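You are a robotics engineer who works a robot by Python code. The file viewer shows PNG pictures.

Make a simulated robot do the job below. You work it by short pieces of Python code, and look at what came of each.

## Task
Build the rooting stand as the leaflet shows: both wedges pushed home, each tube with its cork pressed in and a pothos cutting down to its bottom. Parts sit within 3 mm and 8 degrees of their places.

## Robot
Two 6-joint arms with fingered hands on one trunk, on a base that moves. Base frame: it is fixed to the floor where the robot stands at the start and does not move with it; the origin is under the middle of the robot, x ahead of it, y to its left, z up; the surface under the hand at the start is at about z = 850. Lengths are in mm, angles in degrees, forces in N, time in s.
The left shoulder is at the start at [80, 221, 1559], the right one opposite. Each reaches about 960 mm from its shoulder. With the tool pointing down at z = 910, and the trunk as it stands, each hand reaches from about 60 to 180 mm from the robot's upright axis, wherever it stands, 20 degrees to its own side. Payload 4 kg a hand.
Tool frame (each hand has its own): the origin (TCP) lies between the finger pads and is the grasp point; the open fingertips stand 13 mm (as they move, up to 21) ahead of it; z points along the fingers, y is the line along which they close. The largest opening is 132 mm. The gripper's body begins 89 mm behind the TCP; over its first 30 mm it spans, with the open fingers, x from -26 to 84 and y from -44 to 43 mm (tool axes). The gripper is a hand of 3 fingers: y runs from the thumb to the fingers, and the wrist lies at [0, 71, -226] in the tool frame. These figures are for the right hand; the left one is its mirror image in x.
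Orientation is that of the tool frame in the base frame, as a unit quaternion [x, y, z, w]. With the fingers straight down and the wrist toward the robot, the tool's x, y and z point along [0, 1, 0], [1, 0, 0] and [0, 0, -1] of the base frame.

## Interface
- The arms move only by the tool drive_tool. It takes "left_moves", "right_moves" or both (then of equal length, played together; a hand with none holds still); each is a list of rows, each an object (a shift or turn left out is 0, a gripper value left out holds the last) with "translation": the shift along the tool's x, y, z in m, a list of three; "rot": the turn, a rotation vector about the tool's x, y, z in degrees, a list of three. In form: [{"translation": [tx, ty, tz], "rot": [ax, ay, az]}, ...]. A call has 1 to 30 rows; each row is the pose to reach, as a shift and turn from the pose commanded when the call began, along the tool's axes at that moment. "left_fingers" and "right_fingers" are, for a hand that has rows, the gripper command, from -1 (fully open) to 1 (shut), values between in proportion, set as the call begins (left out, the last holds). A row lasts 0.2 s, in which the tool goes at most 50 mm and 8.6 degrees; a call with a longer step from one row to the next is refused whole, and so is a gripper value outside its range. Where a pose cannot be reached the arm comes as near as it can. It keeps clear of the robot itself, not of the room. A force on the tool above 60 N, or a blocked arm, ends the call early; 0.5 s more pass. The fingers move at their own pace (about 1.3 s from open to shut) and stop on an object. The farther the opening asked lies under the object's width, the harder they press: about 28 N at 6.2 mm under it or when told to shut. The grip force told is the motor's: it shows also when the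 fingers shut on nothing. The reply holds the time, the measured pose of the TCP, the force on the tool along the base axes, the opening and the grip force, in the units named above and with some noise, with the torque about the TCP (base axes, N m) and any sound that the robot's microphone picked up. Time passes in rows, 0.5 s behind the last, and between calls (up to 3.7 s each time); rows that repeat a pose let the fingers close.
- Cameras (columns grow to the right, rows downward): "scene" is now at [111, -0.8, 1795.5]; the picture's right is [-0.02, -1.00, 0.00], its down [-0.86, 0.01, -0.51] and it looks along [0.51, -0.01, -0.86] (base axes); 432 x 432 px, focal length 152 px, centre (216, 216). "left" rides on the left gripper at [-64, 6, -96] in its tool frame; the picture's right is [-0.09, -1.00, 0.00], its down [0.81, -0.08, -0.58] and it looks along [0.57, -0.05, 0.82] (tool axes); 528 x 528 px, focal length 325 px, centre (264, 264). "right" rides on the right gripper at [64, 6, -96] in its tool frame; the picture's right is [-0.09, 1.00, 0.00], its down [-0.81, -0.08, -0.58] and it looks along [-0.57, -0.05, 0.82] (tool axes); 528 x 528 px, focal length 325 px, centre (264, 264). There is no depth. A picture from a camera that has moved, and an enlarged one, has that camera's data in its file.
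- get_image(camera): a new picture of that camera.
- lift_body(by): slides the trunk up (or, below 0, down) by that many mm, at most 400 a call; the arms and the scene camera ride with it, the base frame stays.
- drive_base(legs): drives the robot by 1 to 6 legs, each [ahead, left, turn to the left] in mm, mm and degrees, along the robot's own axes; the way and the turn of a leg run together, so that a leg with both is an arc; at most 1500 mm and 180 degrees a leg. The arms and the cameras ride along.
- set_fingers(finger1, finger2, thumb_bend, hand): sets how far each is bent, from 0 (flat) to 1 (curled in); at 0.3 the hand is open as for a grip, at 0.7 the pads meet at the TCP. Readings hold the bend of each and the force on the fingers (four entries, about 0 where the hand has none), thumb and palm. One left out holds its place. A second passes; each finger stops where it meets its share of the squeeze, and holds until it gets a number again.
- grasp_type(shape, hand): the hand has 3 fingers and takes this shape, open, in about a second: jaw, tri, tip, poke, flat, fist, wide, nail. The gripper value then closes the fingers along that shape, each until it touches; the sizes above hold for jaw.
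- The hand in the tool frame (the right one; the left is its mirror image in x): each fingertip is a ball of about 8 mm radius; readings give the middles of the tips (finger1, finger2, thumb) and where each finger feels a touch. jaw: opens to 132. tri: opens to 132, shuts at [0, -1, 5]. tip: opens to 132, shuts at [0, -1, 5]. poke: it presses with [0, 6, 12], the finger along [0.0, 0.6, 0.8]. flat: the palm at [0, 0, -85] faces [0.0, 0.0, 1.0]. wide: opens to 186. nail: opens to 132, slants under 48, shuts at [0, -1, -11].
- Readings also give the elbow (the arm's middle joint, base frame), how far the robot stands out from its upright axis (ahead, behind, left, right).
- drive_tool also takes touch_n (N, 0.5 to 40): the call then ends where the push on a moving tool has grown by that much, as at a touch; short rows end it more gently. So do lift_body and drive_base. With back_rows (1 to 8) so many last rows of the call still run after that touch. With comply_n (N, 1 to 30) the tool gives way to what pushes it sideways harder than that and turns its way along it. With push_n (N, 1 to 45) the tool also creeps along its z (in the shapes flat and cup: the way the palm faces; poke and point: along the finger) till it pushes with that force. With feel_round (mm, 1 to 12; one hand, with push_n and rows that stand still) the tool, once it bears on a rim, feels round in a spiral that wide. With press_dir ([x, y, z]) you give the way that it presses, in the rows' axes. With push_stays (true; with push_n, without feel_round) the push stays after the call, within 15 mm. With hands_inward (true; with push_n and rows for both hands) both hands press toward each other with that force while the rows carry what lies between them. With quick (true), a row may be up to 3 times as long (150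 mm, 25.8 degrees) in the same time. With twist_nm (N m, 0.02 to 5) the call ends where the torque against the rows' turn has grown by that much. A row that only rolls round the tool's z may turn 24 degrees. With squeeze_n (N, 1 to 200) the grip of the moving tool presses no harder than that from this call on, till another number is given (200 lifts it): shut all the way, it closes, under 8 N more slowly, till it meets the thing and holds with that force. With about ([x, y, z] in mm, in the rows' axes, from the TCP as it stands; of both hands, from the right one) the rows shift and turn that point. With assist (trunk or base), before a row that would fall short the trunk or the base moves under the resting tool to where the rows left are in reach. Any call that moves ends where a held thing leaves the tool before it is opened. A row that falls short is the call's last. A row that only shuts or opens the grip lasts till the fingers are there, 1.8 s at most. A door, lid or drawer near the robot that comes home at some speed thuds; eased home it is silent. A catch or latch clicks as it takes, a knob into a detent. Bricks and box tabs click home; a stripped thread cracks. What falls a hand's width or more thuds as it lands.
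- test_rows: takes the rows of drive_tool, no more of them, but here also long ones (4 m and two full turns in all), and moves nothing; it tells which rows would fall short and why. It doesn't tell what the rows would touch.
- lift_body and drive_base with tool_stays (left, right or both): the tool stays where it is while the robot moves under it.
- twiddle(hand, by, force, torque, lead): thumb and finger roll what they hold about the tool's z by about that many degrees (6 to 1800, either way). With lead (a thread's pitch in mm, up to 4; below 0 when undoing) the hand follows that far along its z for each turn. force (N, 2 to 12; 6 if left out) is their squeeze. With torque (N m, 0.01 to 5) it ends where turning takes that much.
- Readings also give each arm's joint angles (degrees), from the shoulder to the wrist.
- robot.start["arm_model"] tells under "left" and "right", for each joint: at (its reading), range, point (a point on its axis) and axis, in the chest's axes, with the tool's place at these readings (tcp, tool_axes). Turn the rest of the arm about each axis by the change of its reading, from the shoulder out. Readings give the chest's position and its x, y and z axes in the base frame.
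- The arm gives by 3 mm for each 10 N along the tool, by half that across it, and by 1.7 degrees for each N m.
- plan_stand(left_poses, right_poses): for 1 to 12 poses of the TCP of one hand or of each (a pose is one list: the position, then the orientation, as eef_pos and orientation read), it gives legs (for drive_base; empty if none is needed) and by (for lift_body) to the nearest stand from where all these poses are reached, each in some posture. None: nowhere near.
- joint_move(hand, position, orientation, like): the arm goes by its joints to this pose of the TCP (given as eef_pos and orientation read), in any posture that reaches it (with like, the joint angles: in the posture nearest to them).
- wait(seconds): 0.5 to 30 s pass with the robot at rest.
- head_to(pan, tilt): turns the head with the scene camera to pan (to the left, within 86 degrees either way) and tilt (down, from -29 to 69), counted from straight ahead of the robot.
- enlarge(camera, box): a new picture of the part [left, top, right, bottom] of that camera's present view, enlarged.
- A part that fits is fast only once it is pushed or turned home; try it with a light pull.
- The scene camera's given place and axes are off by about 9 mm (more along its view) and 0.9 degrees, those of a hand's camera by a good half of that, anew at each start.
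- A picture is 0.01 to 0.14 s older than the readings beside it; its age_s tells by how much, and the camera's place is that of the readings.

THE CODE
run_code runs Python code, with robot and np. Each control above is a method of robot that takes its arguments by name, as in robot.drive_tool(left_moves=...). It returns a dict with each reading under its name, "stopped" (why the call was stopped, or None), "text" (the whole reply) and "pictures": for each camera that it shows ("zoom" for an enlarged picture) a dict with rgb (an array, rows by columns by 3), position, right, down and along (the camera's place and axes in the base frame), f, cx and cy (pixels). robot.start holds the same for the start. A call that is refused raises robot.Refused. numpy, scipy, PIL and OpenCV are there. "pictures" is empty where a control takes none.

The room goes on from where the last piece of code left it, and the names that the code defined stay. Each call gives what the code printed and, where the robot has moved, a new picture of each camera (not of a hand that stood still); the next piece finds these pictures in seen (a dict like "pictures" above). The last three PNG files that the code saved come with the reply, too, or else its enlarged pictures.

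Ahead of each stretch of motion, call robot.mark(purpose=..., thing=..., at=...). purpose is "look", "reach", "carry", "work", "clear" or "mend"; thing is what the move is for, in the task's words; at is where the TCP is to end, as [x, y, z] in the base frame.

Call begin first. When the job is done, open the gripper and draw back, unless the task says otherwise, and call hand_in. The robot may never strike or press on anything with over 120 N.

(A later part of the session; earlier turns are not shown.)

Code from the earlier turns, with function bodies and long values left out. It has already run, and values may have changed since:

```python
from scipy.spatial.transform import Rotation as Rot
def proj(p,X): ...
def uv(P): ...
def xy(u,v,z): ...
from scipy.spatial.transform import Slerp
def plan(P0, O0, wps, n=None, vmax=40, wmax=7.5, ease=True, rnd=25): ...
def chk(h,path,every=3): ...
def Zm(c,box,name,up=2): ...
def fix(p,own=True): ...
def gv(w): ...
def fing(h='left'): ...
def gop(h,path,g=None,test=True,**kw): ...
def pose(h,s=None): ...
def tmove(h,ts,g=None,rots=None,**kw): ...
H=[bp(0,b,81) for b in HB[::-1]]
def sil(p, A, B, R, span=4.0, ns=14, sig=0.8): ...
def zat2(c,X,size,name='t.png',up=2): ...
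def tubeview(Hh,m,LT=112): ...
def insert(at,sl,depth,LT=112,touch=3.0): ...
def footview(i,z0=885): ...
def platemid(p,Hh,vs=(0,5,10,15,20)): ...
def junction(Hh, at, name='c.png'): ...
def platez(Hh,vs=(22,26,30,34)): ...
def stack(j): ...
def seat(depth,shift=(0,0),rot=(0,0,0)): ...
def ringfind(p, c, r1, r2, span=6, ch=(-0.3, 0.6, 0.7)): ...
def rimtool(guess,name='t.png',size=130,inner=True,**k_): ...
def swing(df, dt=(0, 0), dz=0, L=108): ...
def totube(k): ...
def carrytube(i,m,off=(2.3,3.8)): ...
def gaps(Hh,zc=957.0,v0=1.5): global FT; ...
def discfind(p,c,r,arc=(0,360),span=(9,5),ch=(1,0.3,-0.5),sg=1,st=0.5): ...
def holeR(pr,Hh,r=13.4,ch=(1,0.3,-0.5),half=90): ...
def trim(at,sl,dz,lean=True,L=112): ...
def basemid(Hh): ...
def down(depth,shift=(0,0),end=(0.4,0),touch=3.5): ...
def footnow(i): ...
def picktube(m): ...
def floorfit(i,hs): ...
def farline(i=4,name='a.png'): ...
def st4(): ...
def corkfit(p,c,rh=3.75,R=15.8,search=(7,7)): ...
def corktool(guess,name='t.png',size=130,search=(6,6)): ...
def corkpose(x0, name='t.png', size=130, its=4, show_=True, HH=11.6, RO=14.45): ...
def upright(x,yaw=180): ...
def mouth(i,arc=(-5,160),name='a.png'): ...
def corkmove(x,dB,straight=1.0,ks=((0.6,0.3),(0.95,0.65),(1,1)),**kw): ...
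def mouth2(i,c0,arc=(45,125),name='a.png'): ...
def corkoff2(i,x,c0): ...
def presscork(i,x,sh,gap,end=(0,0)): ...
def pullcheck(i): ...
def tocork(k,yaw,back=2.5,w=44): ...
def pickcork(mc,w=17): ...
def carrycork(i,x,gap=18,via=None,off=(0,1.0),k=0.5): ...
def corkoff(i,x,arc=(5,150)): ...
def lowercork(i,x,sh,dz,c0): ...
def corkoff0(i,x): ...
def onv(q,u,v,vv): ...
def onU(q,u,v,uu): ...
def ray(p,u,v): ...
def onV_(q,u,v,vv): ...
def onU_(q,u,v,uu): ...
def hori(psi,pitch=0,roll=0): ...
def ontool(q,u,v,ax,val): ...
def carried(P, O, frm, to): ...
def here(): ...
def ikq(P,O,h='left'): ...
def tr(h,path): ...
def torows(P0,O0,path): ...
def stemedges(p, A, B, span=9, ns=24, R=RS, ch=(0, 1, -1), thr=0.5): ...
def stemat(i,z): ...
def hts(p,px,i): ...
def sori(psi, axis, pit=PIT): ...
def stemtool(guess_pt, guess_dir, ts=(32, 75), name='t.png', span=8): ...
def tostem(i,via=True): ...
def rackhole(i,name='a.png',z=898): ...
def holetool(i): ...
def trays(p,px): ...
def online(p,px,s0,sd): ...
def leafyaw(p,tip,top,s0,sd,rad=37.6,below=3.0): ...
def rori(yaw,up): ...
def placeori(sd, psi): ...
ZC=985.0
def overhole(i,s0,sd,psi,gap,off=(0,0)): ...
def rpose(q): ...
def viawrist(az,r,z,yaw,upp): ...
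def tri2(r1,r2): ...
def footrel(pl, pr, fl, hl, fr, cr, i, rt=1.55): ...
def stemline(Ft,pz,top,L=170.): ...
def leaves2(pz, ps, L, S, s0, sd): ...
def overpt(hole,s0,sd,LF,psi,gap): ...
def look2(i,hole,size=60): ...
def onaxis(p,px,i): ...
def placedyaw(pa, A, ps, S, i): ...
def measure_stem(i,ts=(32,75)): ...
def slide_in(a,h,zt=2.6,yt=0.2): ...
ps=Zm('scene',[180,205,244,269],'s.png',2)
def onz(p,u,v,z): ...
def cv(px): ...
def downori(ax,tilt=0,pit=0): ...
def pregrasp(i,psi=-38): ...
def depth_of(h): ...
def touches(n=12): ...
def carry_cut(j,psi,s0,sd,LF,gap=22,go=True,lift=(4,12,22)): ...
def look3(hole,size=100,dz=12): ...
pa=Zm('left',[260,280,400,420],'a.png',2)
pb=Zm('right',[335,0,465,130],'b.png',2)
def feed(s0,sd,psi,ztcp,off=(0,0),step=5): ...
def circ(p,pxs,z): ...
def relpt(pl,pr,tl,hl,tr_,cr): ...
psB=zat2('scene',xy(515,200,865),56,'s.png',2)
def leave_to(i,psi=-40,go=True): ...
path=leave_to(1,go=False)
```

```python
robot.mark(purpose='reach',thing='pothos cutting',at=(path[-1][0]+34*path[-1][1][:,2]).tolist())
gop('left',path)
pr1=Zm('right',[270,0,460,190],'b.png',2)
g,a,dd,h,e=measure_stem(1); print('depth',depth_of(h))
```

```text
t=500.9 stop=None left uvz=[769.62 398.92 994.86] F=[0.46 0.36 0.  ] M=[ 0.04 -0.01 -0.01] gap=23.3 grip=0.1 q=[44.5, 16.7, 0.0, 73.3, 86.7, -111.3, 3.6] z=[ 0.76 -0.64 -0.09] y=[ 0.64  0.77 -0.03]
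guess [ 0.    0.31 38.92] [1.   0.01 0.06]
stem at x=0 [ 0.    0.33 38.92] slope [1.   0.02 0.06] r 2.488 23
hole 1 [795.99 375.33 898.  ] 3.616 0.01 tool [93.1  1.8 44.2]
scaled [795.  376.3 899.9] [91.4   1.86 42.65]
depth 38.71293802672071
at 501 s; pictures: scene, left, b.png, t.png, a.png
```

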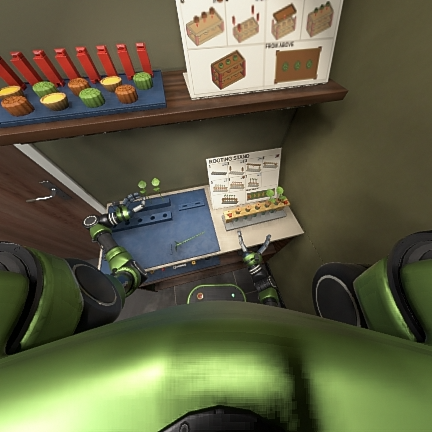

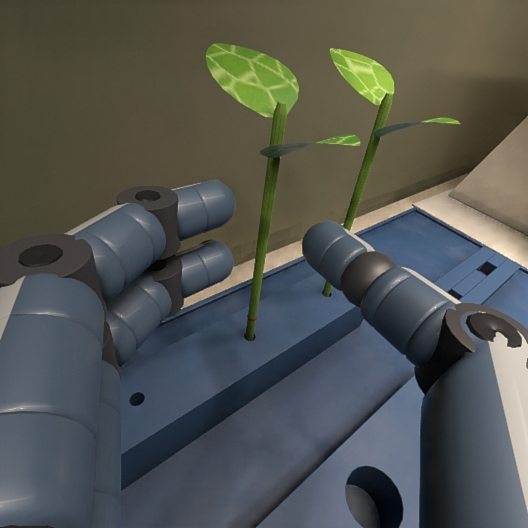

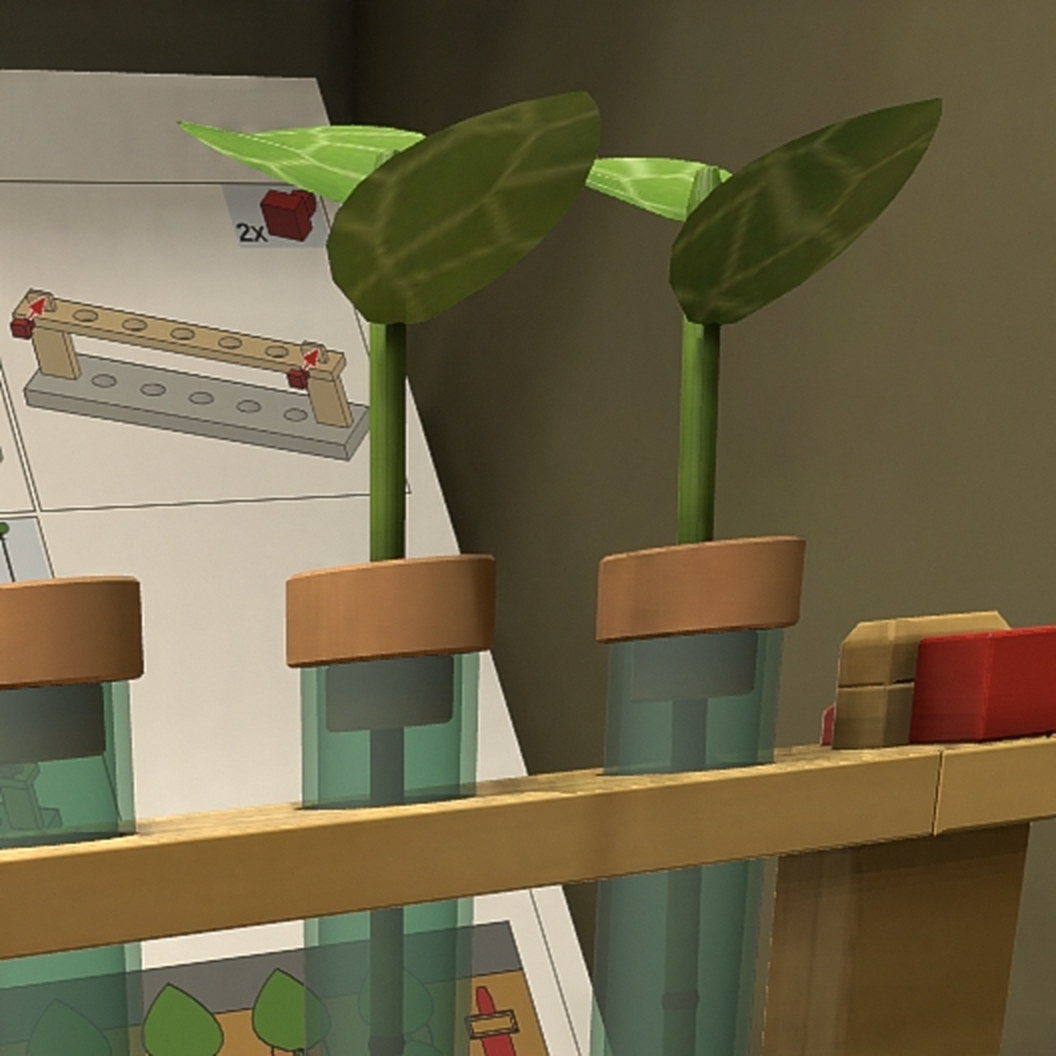

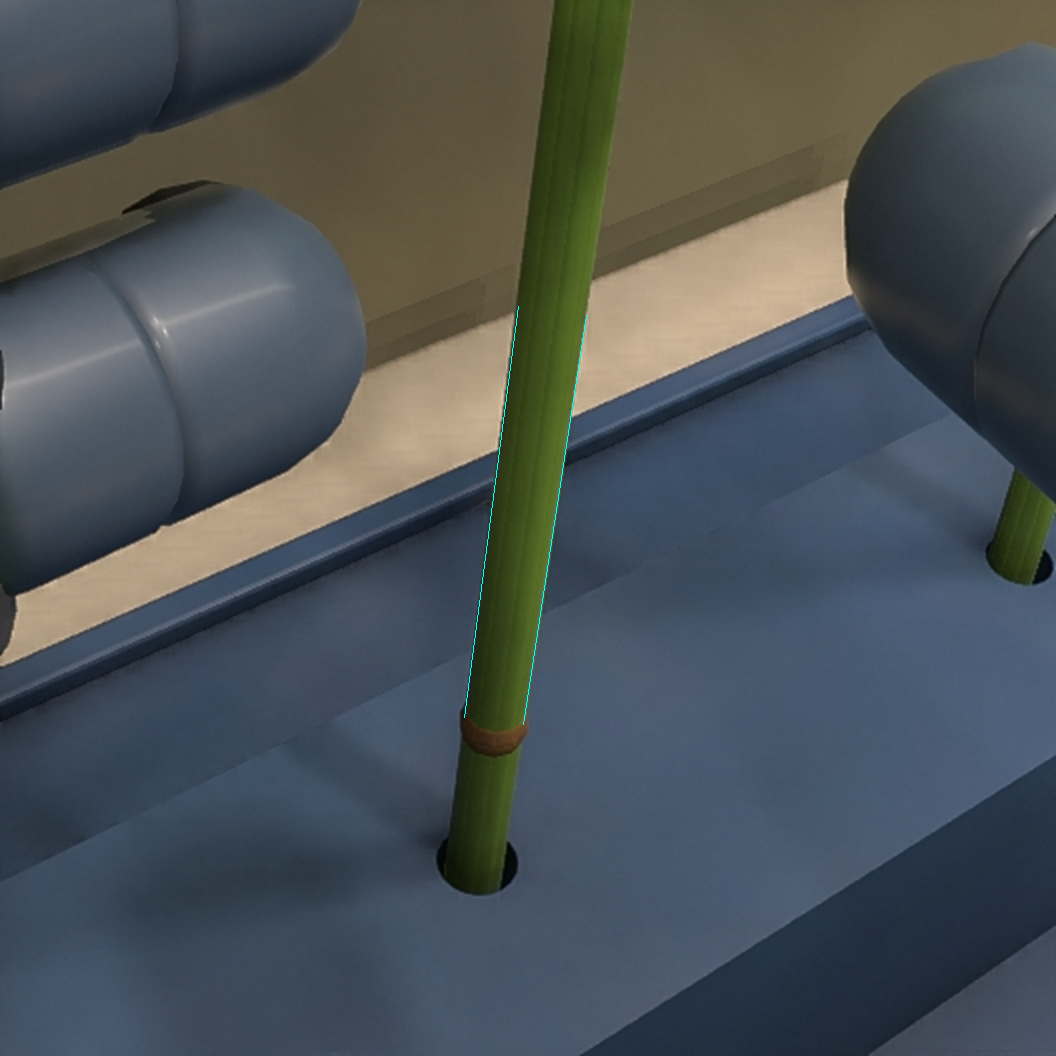

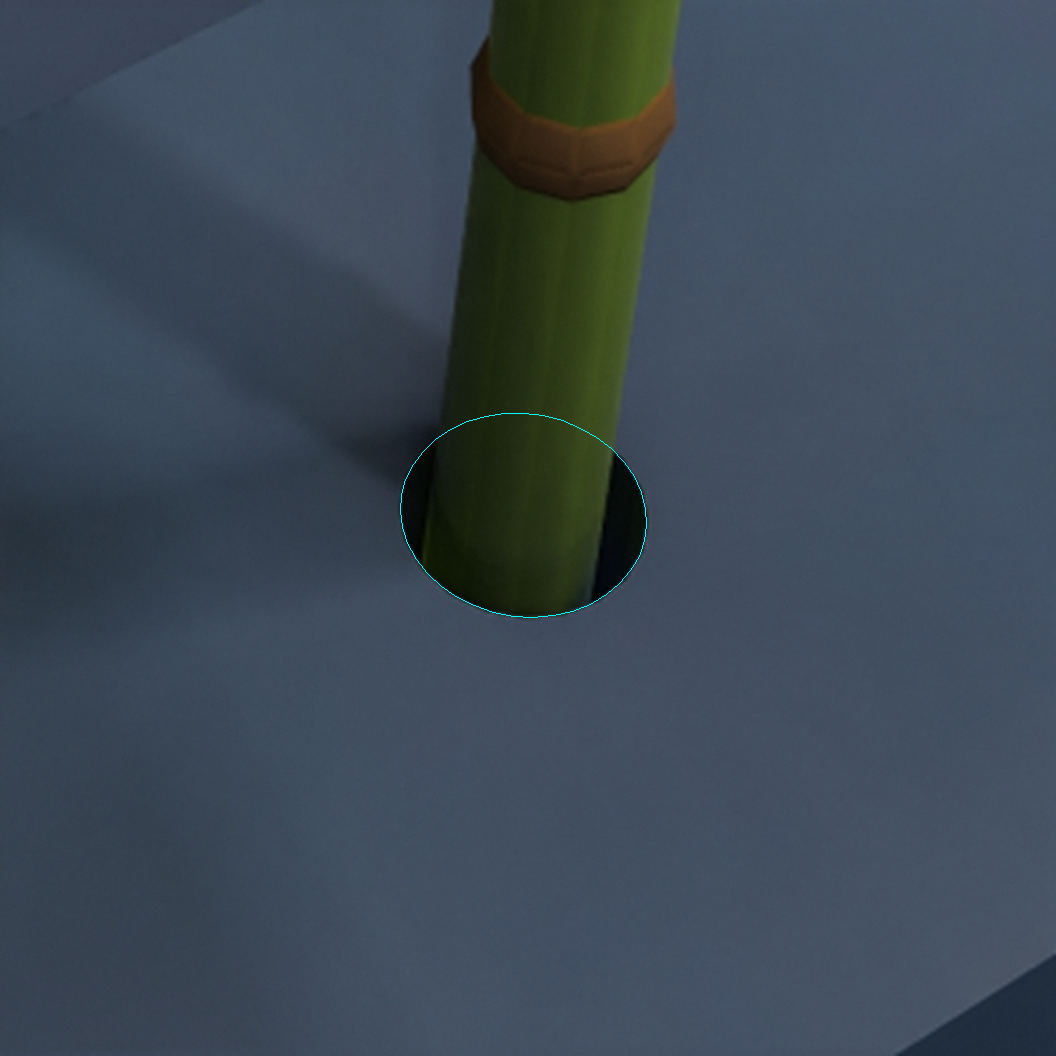

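```python
slide_in(a,h,zt=3.6,yt=0.2)
g,a,dd,h,e=measure_stem(1); print('depth',depth_of(h))
```

```text
shift [ 0.    0.13 35.11]
t=502.4 stop=None left uvz=[797.86 375.87 992.52] F=[0.69 0.09 0.9 ] M=[ 0.   -0.02  0.  ] gap=10.4 grip=0.1 q=[40.5, 19.0, 0.0, 69.5, 86.4, -107.3, 2.3] z=[ 0.76 -0.64 -0.09] y=[ 0.64  0.77 -0.03]
guess [ 0.   -0.2   2.35] [1.   0.01 0.06]
stem at x=0 [0.   0.38 2.41] slope [1.   0.02 0.06] r 2.506 24
hole 1 [796.27 375.64 898.  ] 3.628 0.01 tool [94.2  1.7  7.9]
scaled [795.4 376.6 900.4] [91.93  1.75  6.37]
depth 2.4042961237532348
at 502 s; pictures: scene, left, t.png, a.png
```

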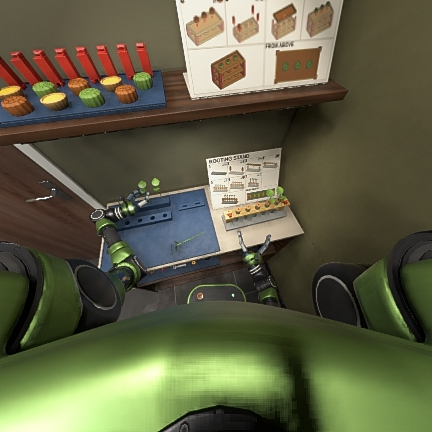

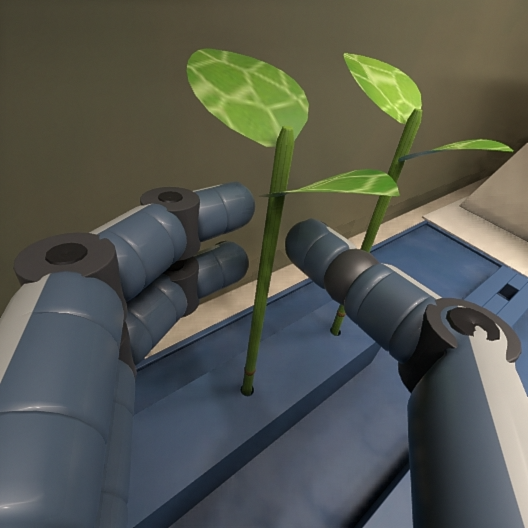

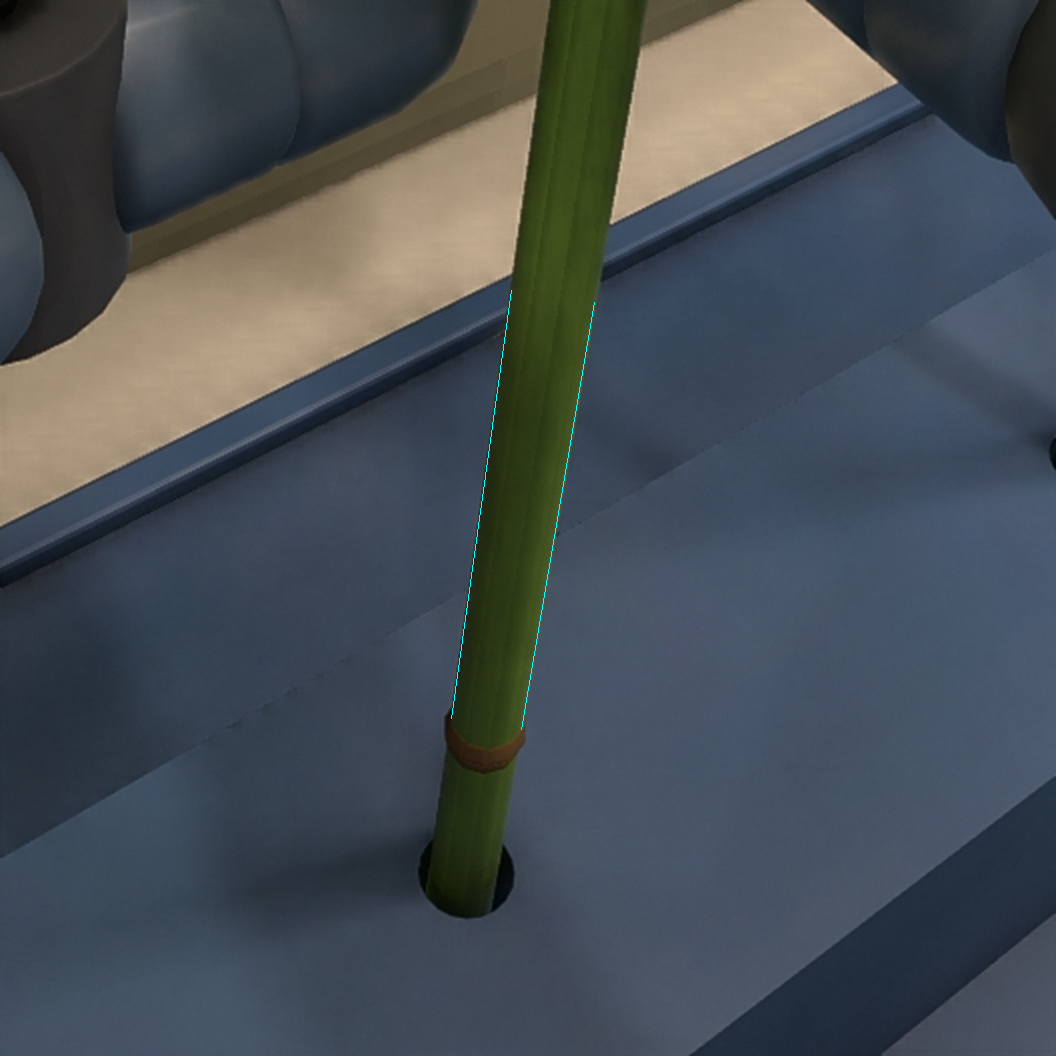

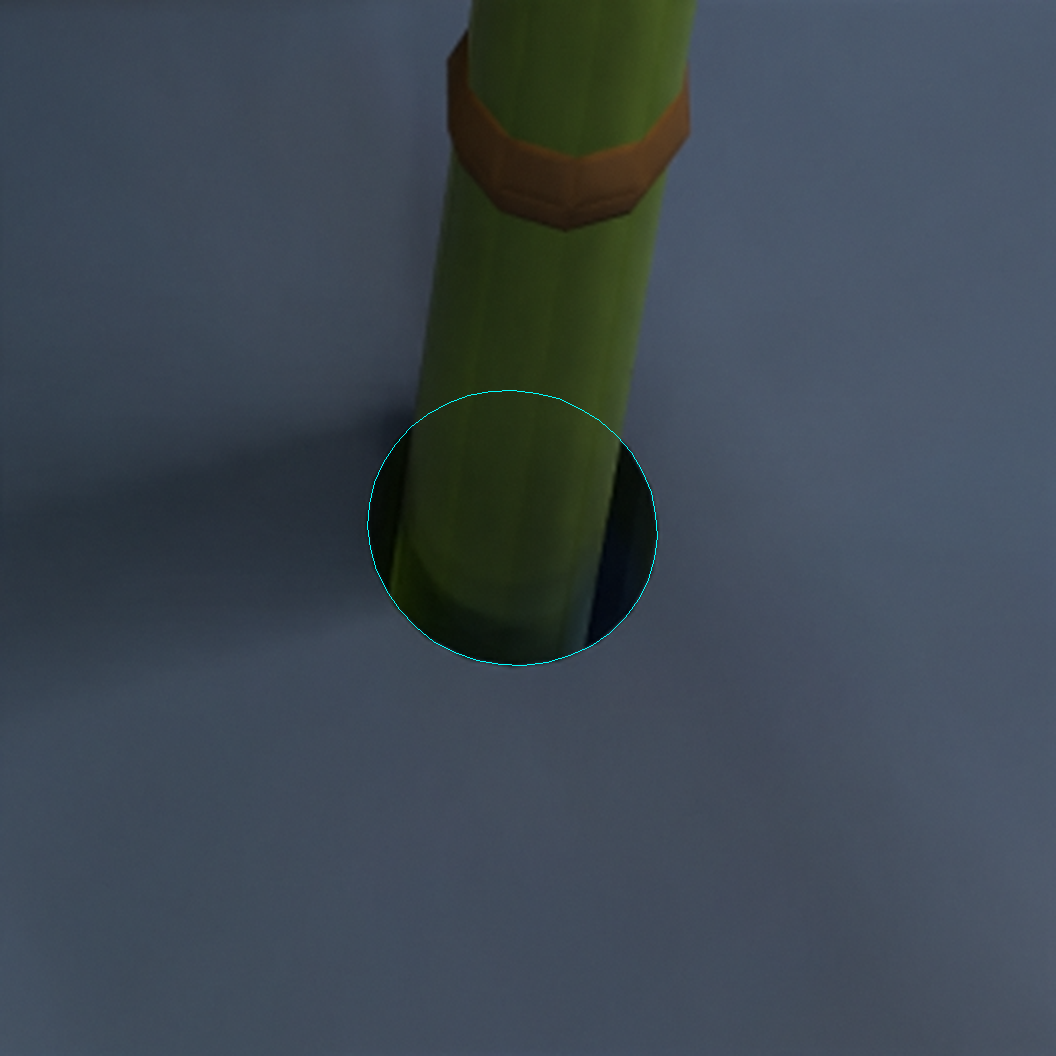

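```python
tmove('left',[(0,0,-0.6),(0,-0.1,-1.1)])
g,a,dd,h,e=measure_stem(1); print('depth',depth_of(h))
```

```text
t=503.0 stop=None left uvz=[795.6  376.02 992.99] F=[0.01 0.71 0.6 ] M=[-0.03  0.01 -0.01] gap=10.9 grip=0.1 q=[40.6, 19.0, 0.0, 69.5, 86.4, -107.4, 2.3] z=[ 0.76 -0.64 -0.09] y=[ 0.64  0.77 -0.03]
guess [0.   1.16 4.19] [1.   0.01 0.06]
stem at x=0 [0.   0.11 4.11] slope [1.   0.02 0.06] r 2.538 24
hole 1 [794.44 374.98 898.  ] 3.639 0.01 tool [94.6  1.4  8.7]
scaled [793.4 376.1 900.9] [91.88  1.56  6.89]
depth 2.9264830924304794
at 503 s; pictures: scene, t.png, a.png
```

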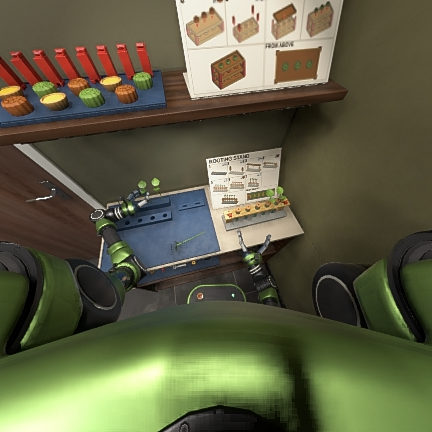

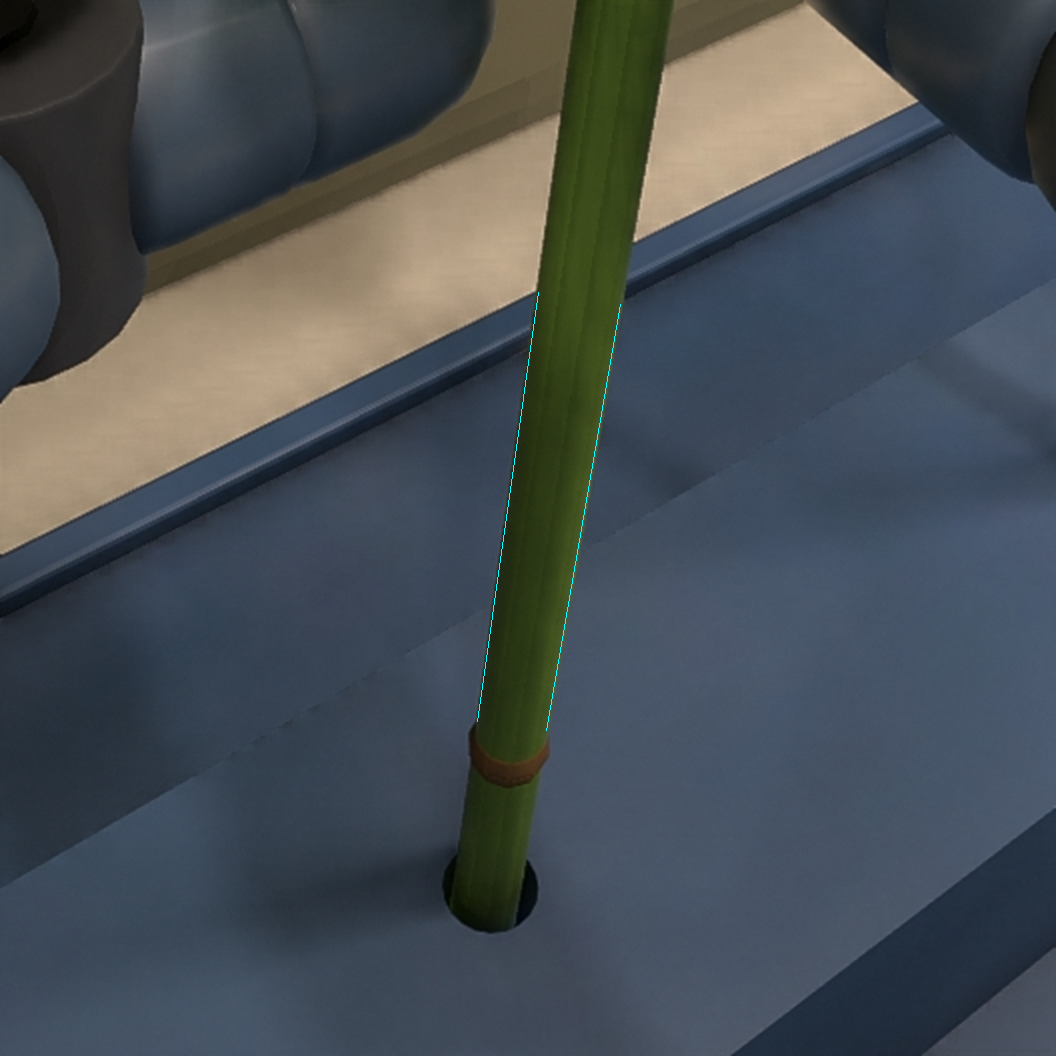

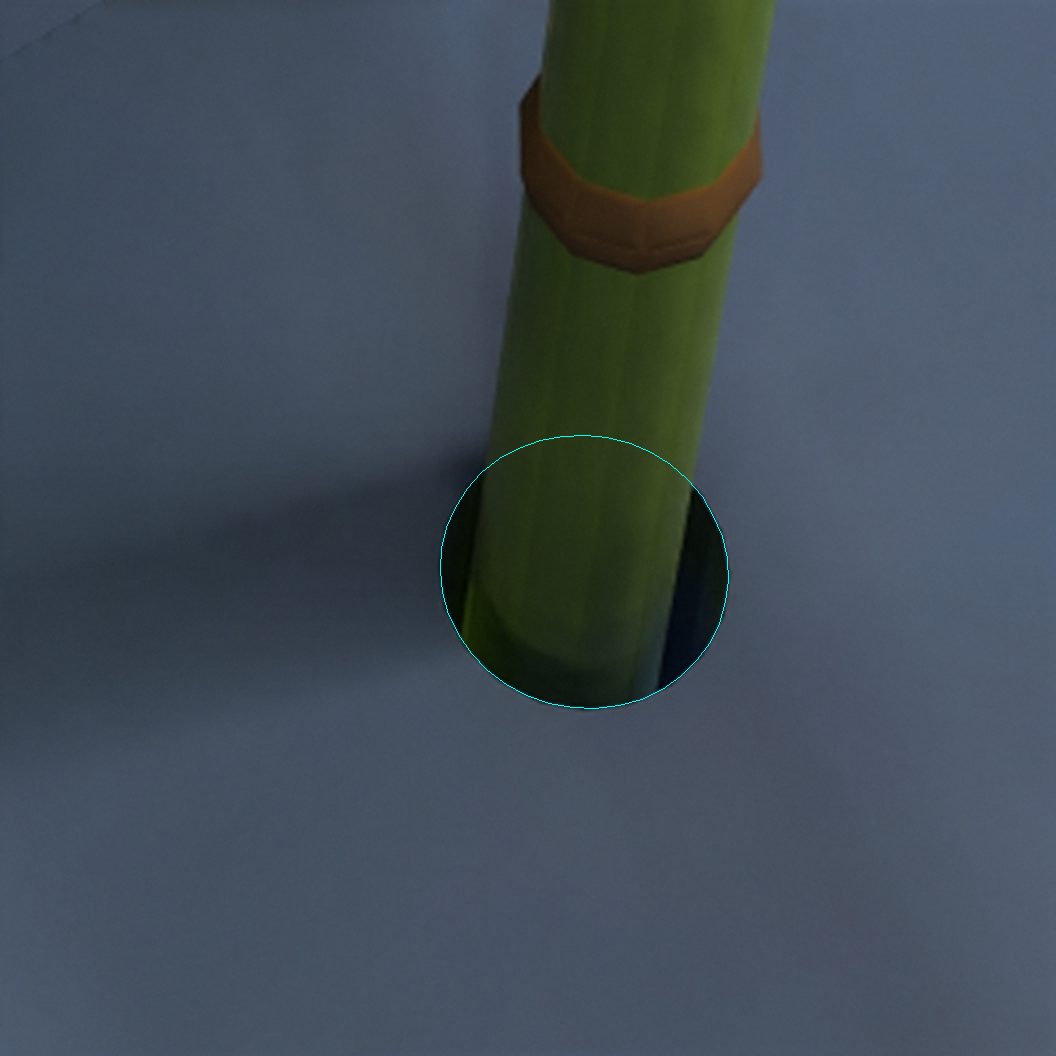

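```python
tmove('left',[(0,0,0)],g=gv(2.5),squeeze_n=3); fing()
a,dd,e=stemtool((0,0.5,3.8),(1,0.02,0.055))
pz0=Zm('left',[150,20,450,320],'c.png',2)
```

```text
t=504.0 stop=None left uvz=[797.03 376.59 991.02] F=[-0.55  0.33  0.5 ] M=[ 0.02  0.01 -0.01] gap=1.0 grip=2.2 q=[40.7, 19.1, 0.0, 69.3, 86.4, -107.4, 2.2] z=[ 0.76 -0.64 -0.09] y=[ 0.64  0.77 -0.03]
[[-11.7, 9.6, 5.6], [12.0, 11.2, 4.9], [0.1, -9.6, 4.1]] [2.4, 1.5, 0.1, 0.1, 4.1, 0.0] {'left_touch': [[-11.0, 3.0, 3.5], [11.4, 2.9, 4.0], [-0.7, -1.4, 3.9]]}
stem at x=0 [0.   1.04 3.85] slope [1.   0.01 0.05] r 2.526 24
at 504 s; pictures: scene, left, t.png, c.png
```

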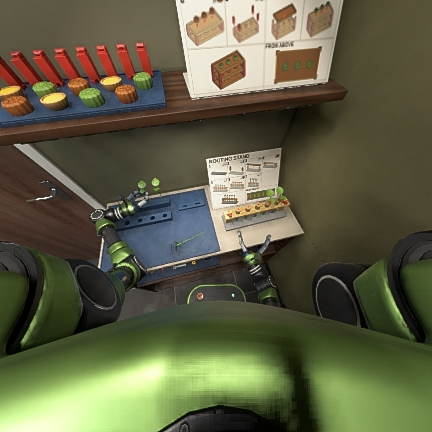

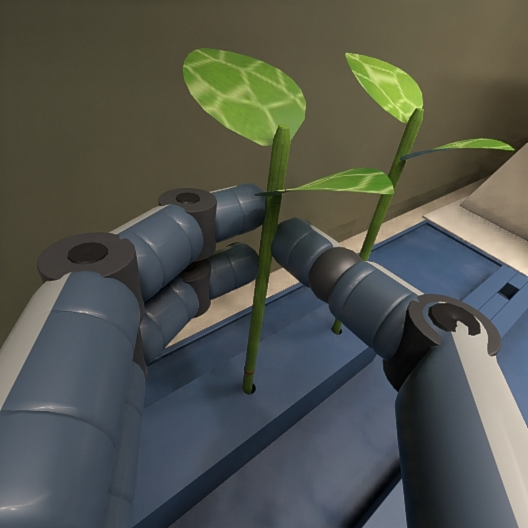

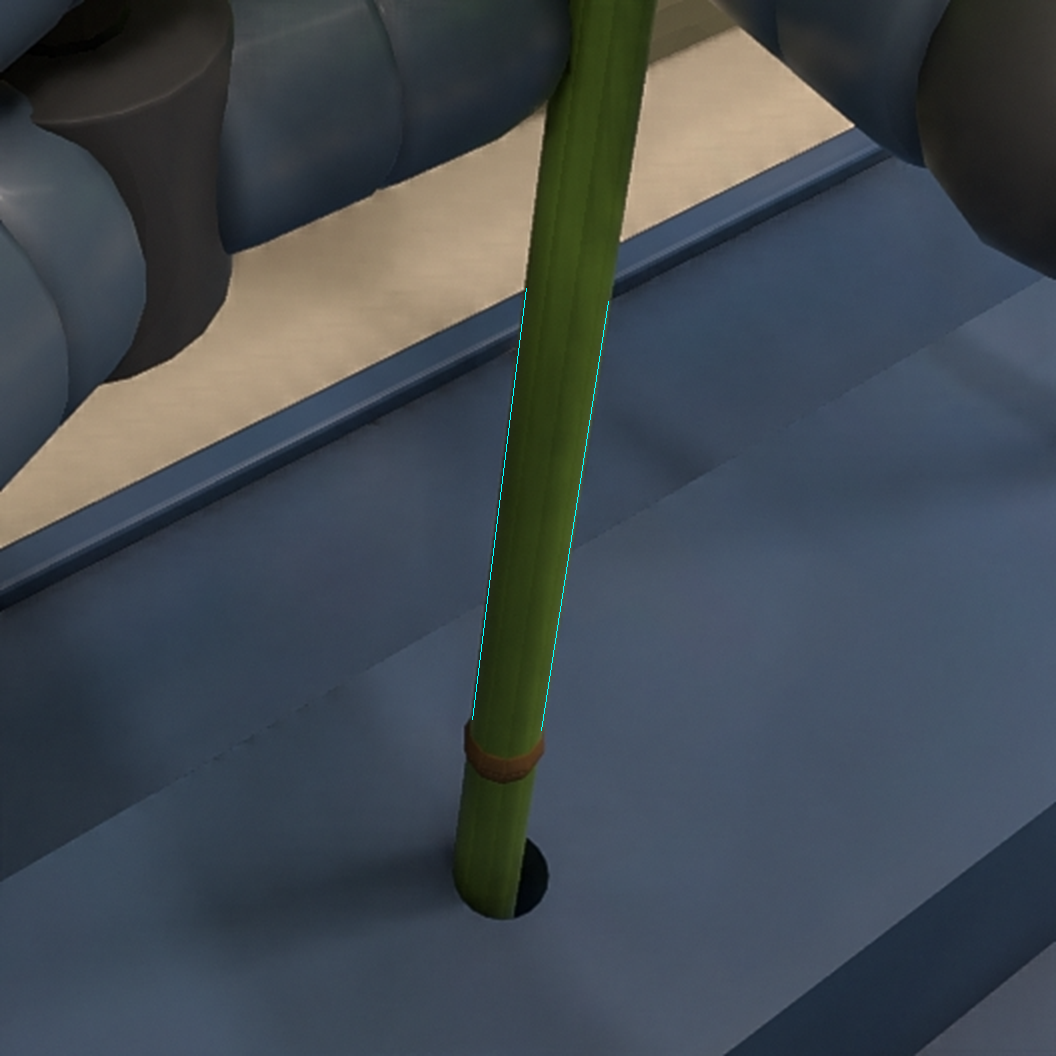

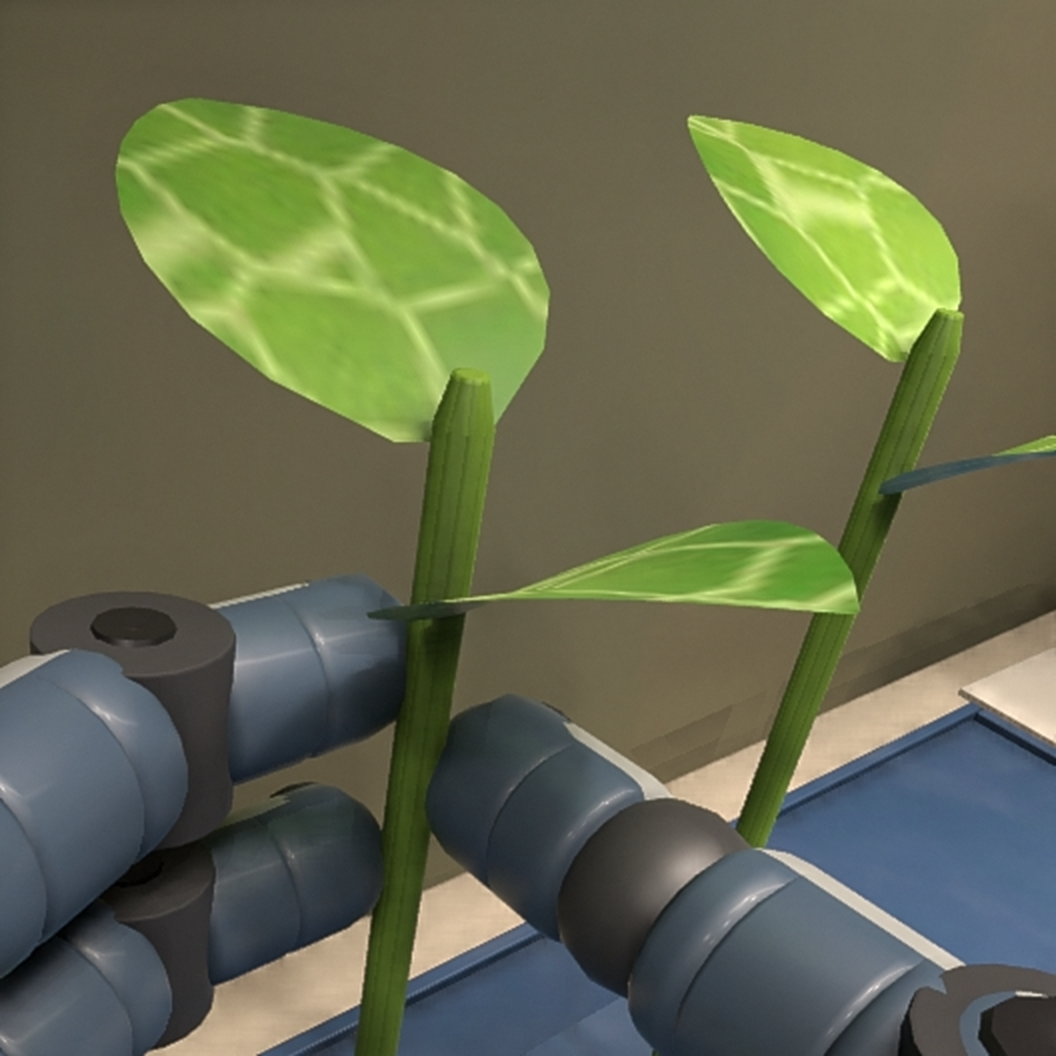

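```python
s0=np.array([0,1.0,3.5]); sd=np.array([1,0.014,0.055]); u_=-sd/np.linalg.norm(sd)
robot.mark(purpose='carry',thing='pothos cutting',at=xy(569,-201,1008).tolist())
tmove('left',[u_*s+[0,-0.5,0] for s in (3,9,16,23,28)]); fing()
pz=Zm('left',[150,20,450,320],'c.png',2)
a,dd,e=stemtool((0,0.8,3.6),(1,0.014,0.055))
```

```text
t=505.4 stop=None left uvz=[ 795.13  375.25 1019.51] F=[-0.02  0.91  0.  ] M=[0.01 0.01 0.02] gap=0.9 grip=2.6 q=[40.5, 18.5, 0.0, 74.7, 87.8, -107.5, 7.2] z=[ 0.76 -0.64 -0.09] y=[ 0.64  0.77 -0.03]
[[-11.7, 9.6, 5.6], [12.0, 11.2, 4.9], [0.1, -9.6, 4.1]] [1.9, 1.5, 0.1, 0.0, 3.5, 0.0] {'left_touch': [[-10.3, 2.5, 3.3], [11.2, 3.0, 4.2], [0.1, -2.7, 4.2]]}
stem at x=0 [0.   0.89 3.61] slope [1.   0.03 0.06] r 2.504 24
at 505 s; pictures: scene, left, c.png, t.png
```

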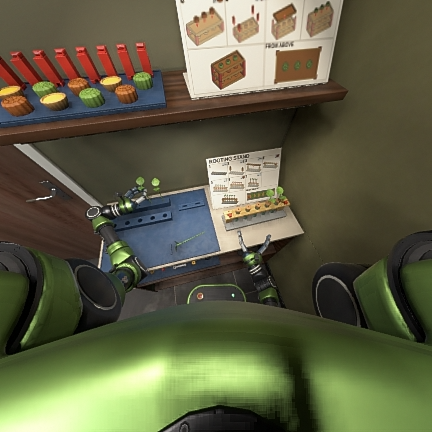

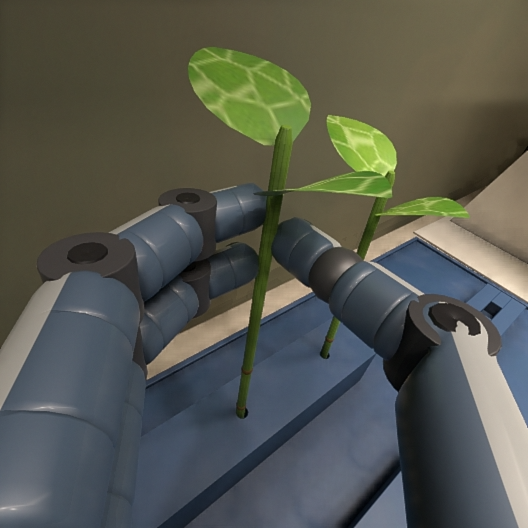

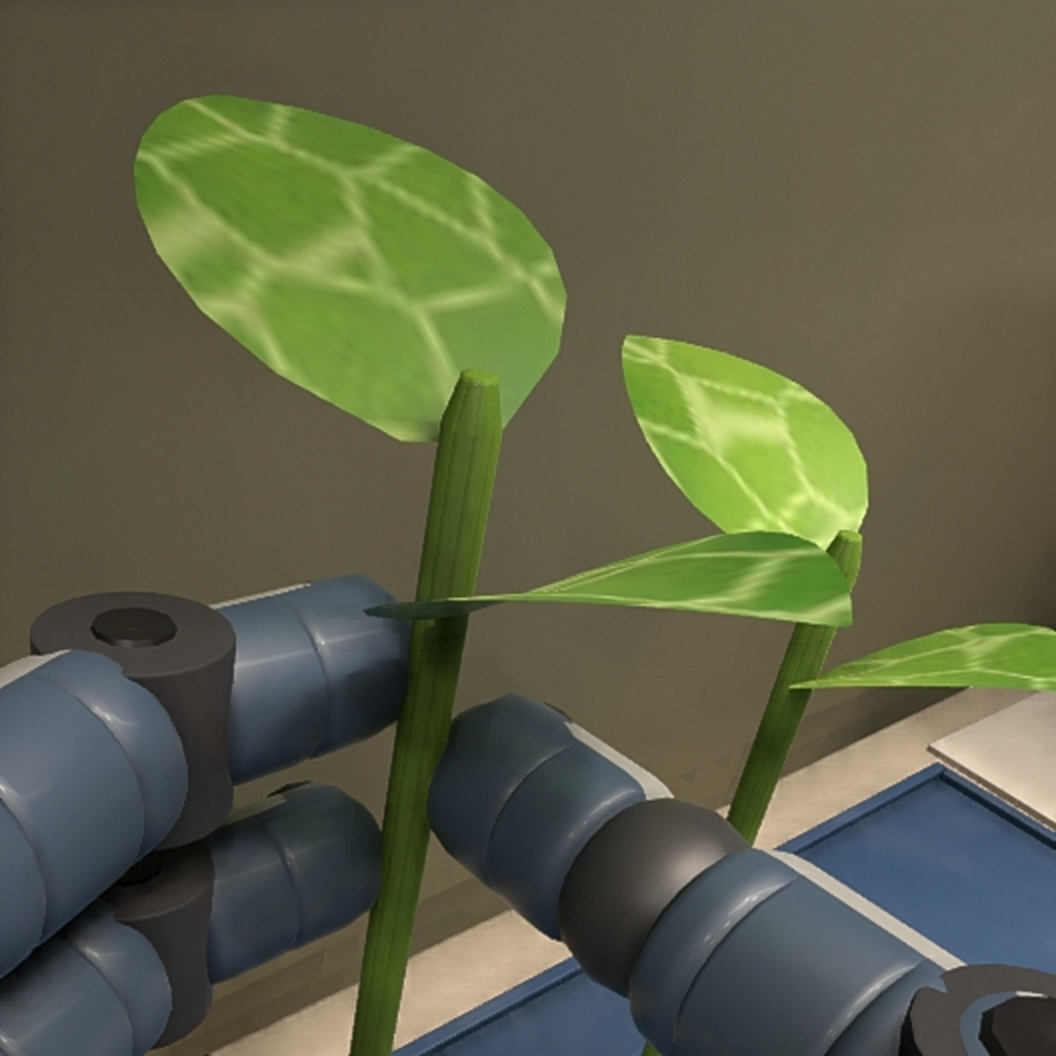

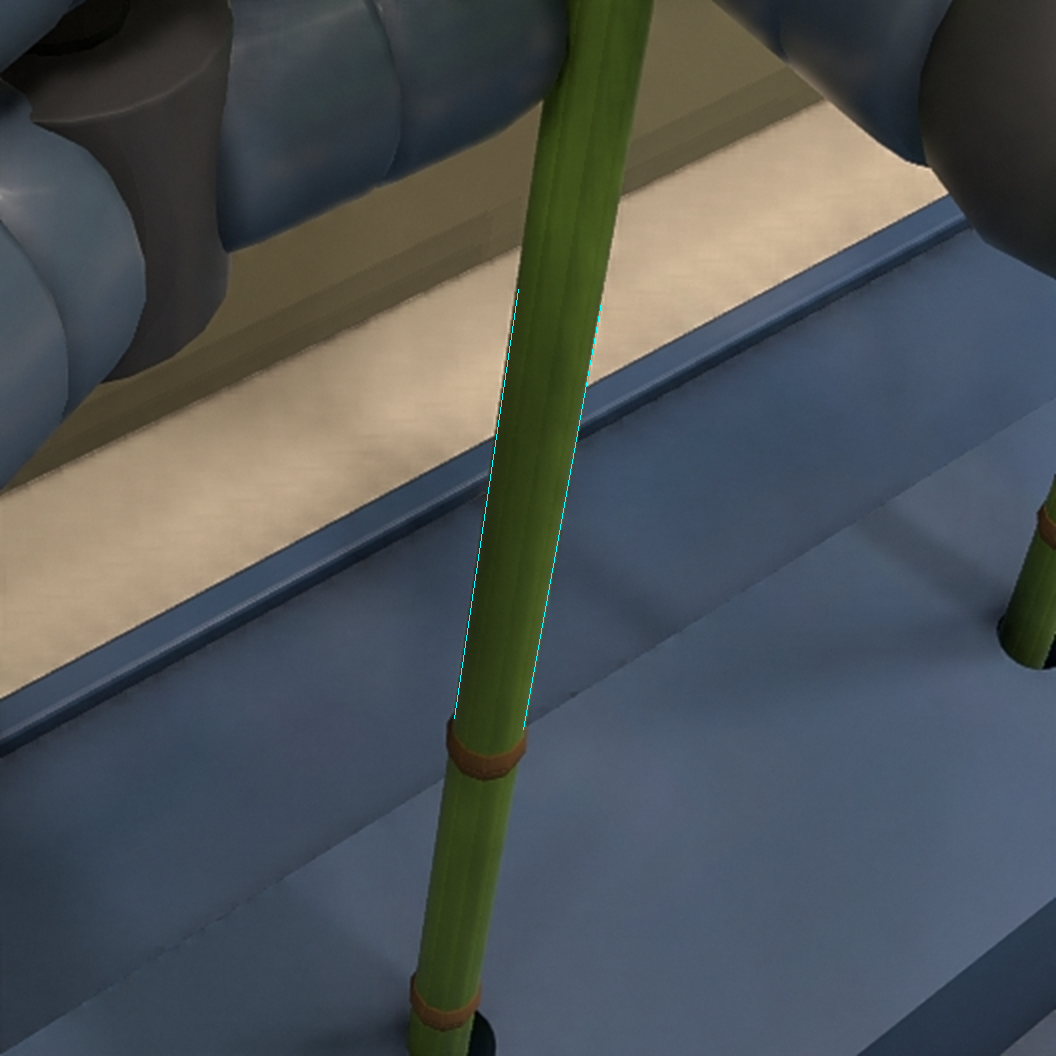

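```python
s0=np.array([0,0.9,3.6]); sd=np.array([1,0.033,0.068]); LF=131.5
leafyaw(pz,(850,624),(480,376),s0,sd)
path=carry_cut(2,-38,s0,sd,LF,gap=18)
hole=xy(H[2][0],H[2][1],ZC); pl,pr,pz=look3(hole)
```

```text
top -39.1 by radius [(np.float64(33.9), np.float64(2.1)), (np.float64(94.2), np.float64(17.6))] by height 36.8 36.6
22 every row is in reach
[[795, 375, 1024], [795, 375, 1032], [796, 375, 1042], [795, 374, 1055], [775, 366, 1073], [745, 349, 1088], [726, 319, 1101], [710, 286, 1113], [694, 253, 1125], [682, 217, 1129], [671, 180, 1131], [659, 142, 1132], [648, 105, 1133], [637, 68, 1135], [626, 31, 1136], [615, -6, 1138], [604, -44, 1139], [593, -81, 1141], [582, -118, 1142], [574, -155, 1141], [569, -188, 1137], [567, -201, 1135]]
t=511.3 stop=None left uvz=[ 567.68 -202.05 1131.4 ] F=[-0.07 -0.21  0.1 ] M=[-0.01 -0.01  0.02] gap=0.1 grip=3.4 q=[-46.1, 6.8, 0.0, 108.4, 36.6, -32.5, 61.2] z=[ 0.79 -0.62 -0.07] y=[ 0.62  0.79 -0.03]
  > heard: thud
[[-12.6, 5.5, 5.0], [12.1, 6.4, 4.3], [-0.6, -4.7, 2.6]] [0.0, 0.0, 0.0, 0.0, 0.0, 0.0] {'left_touch': [[-10.3, 2.5, 3.3], [11.2, 3.0, 4.2], [0.1, -2.7, 4.2]]}
at 511 s; pictures: scene, left, a.png, b.png, c.png
```

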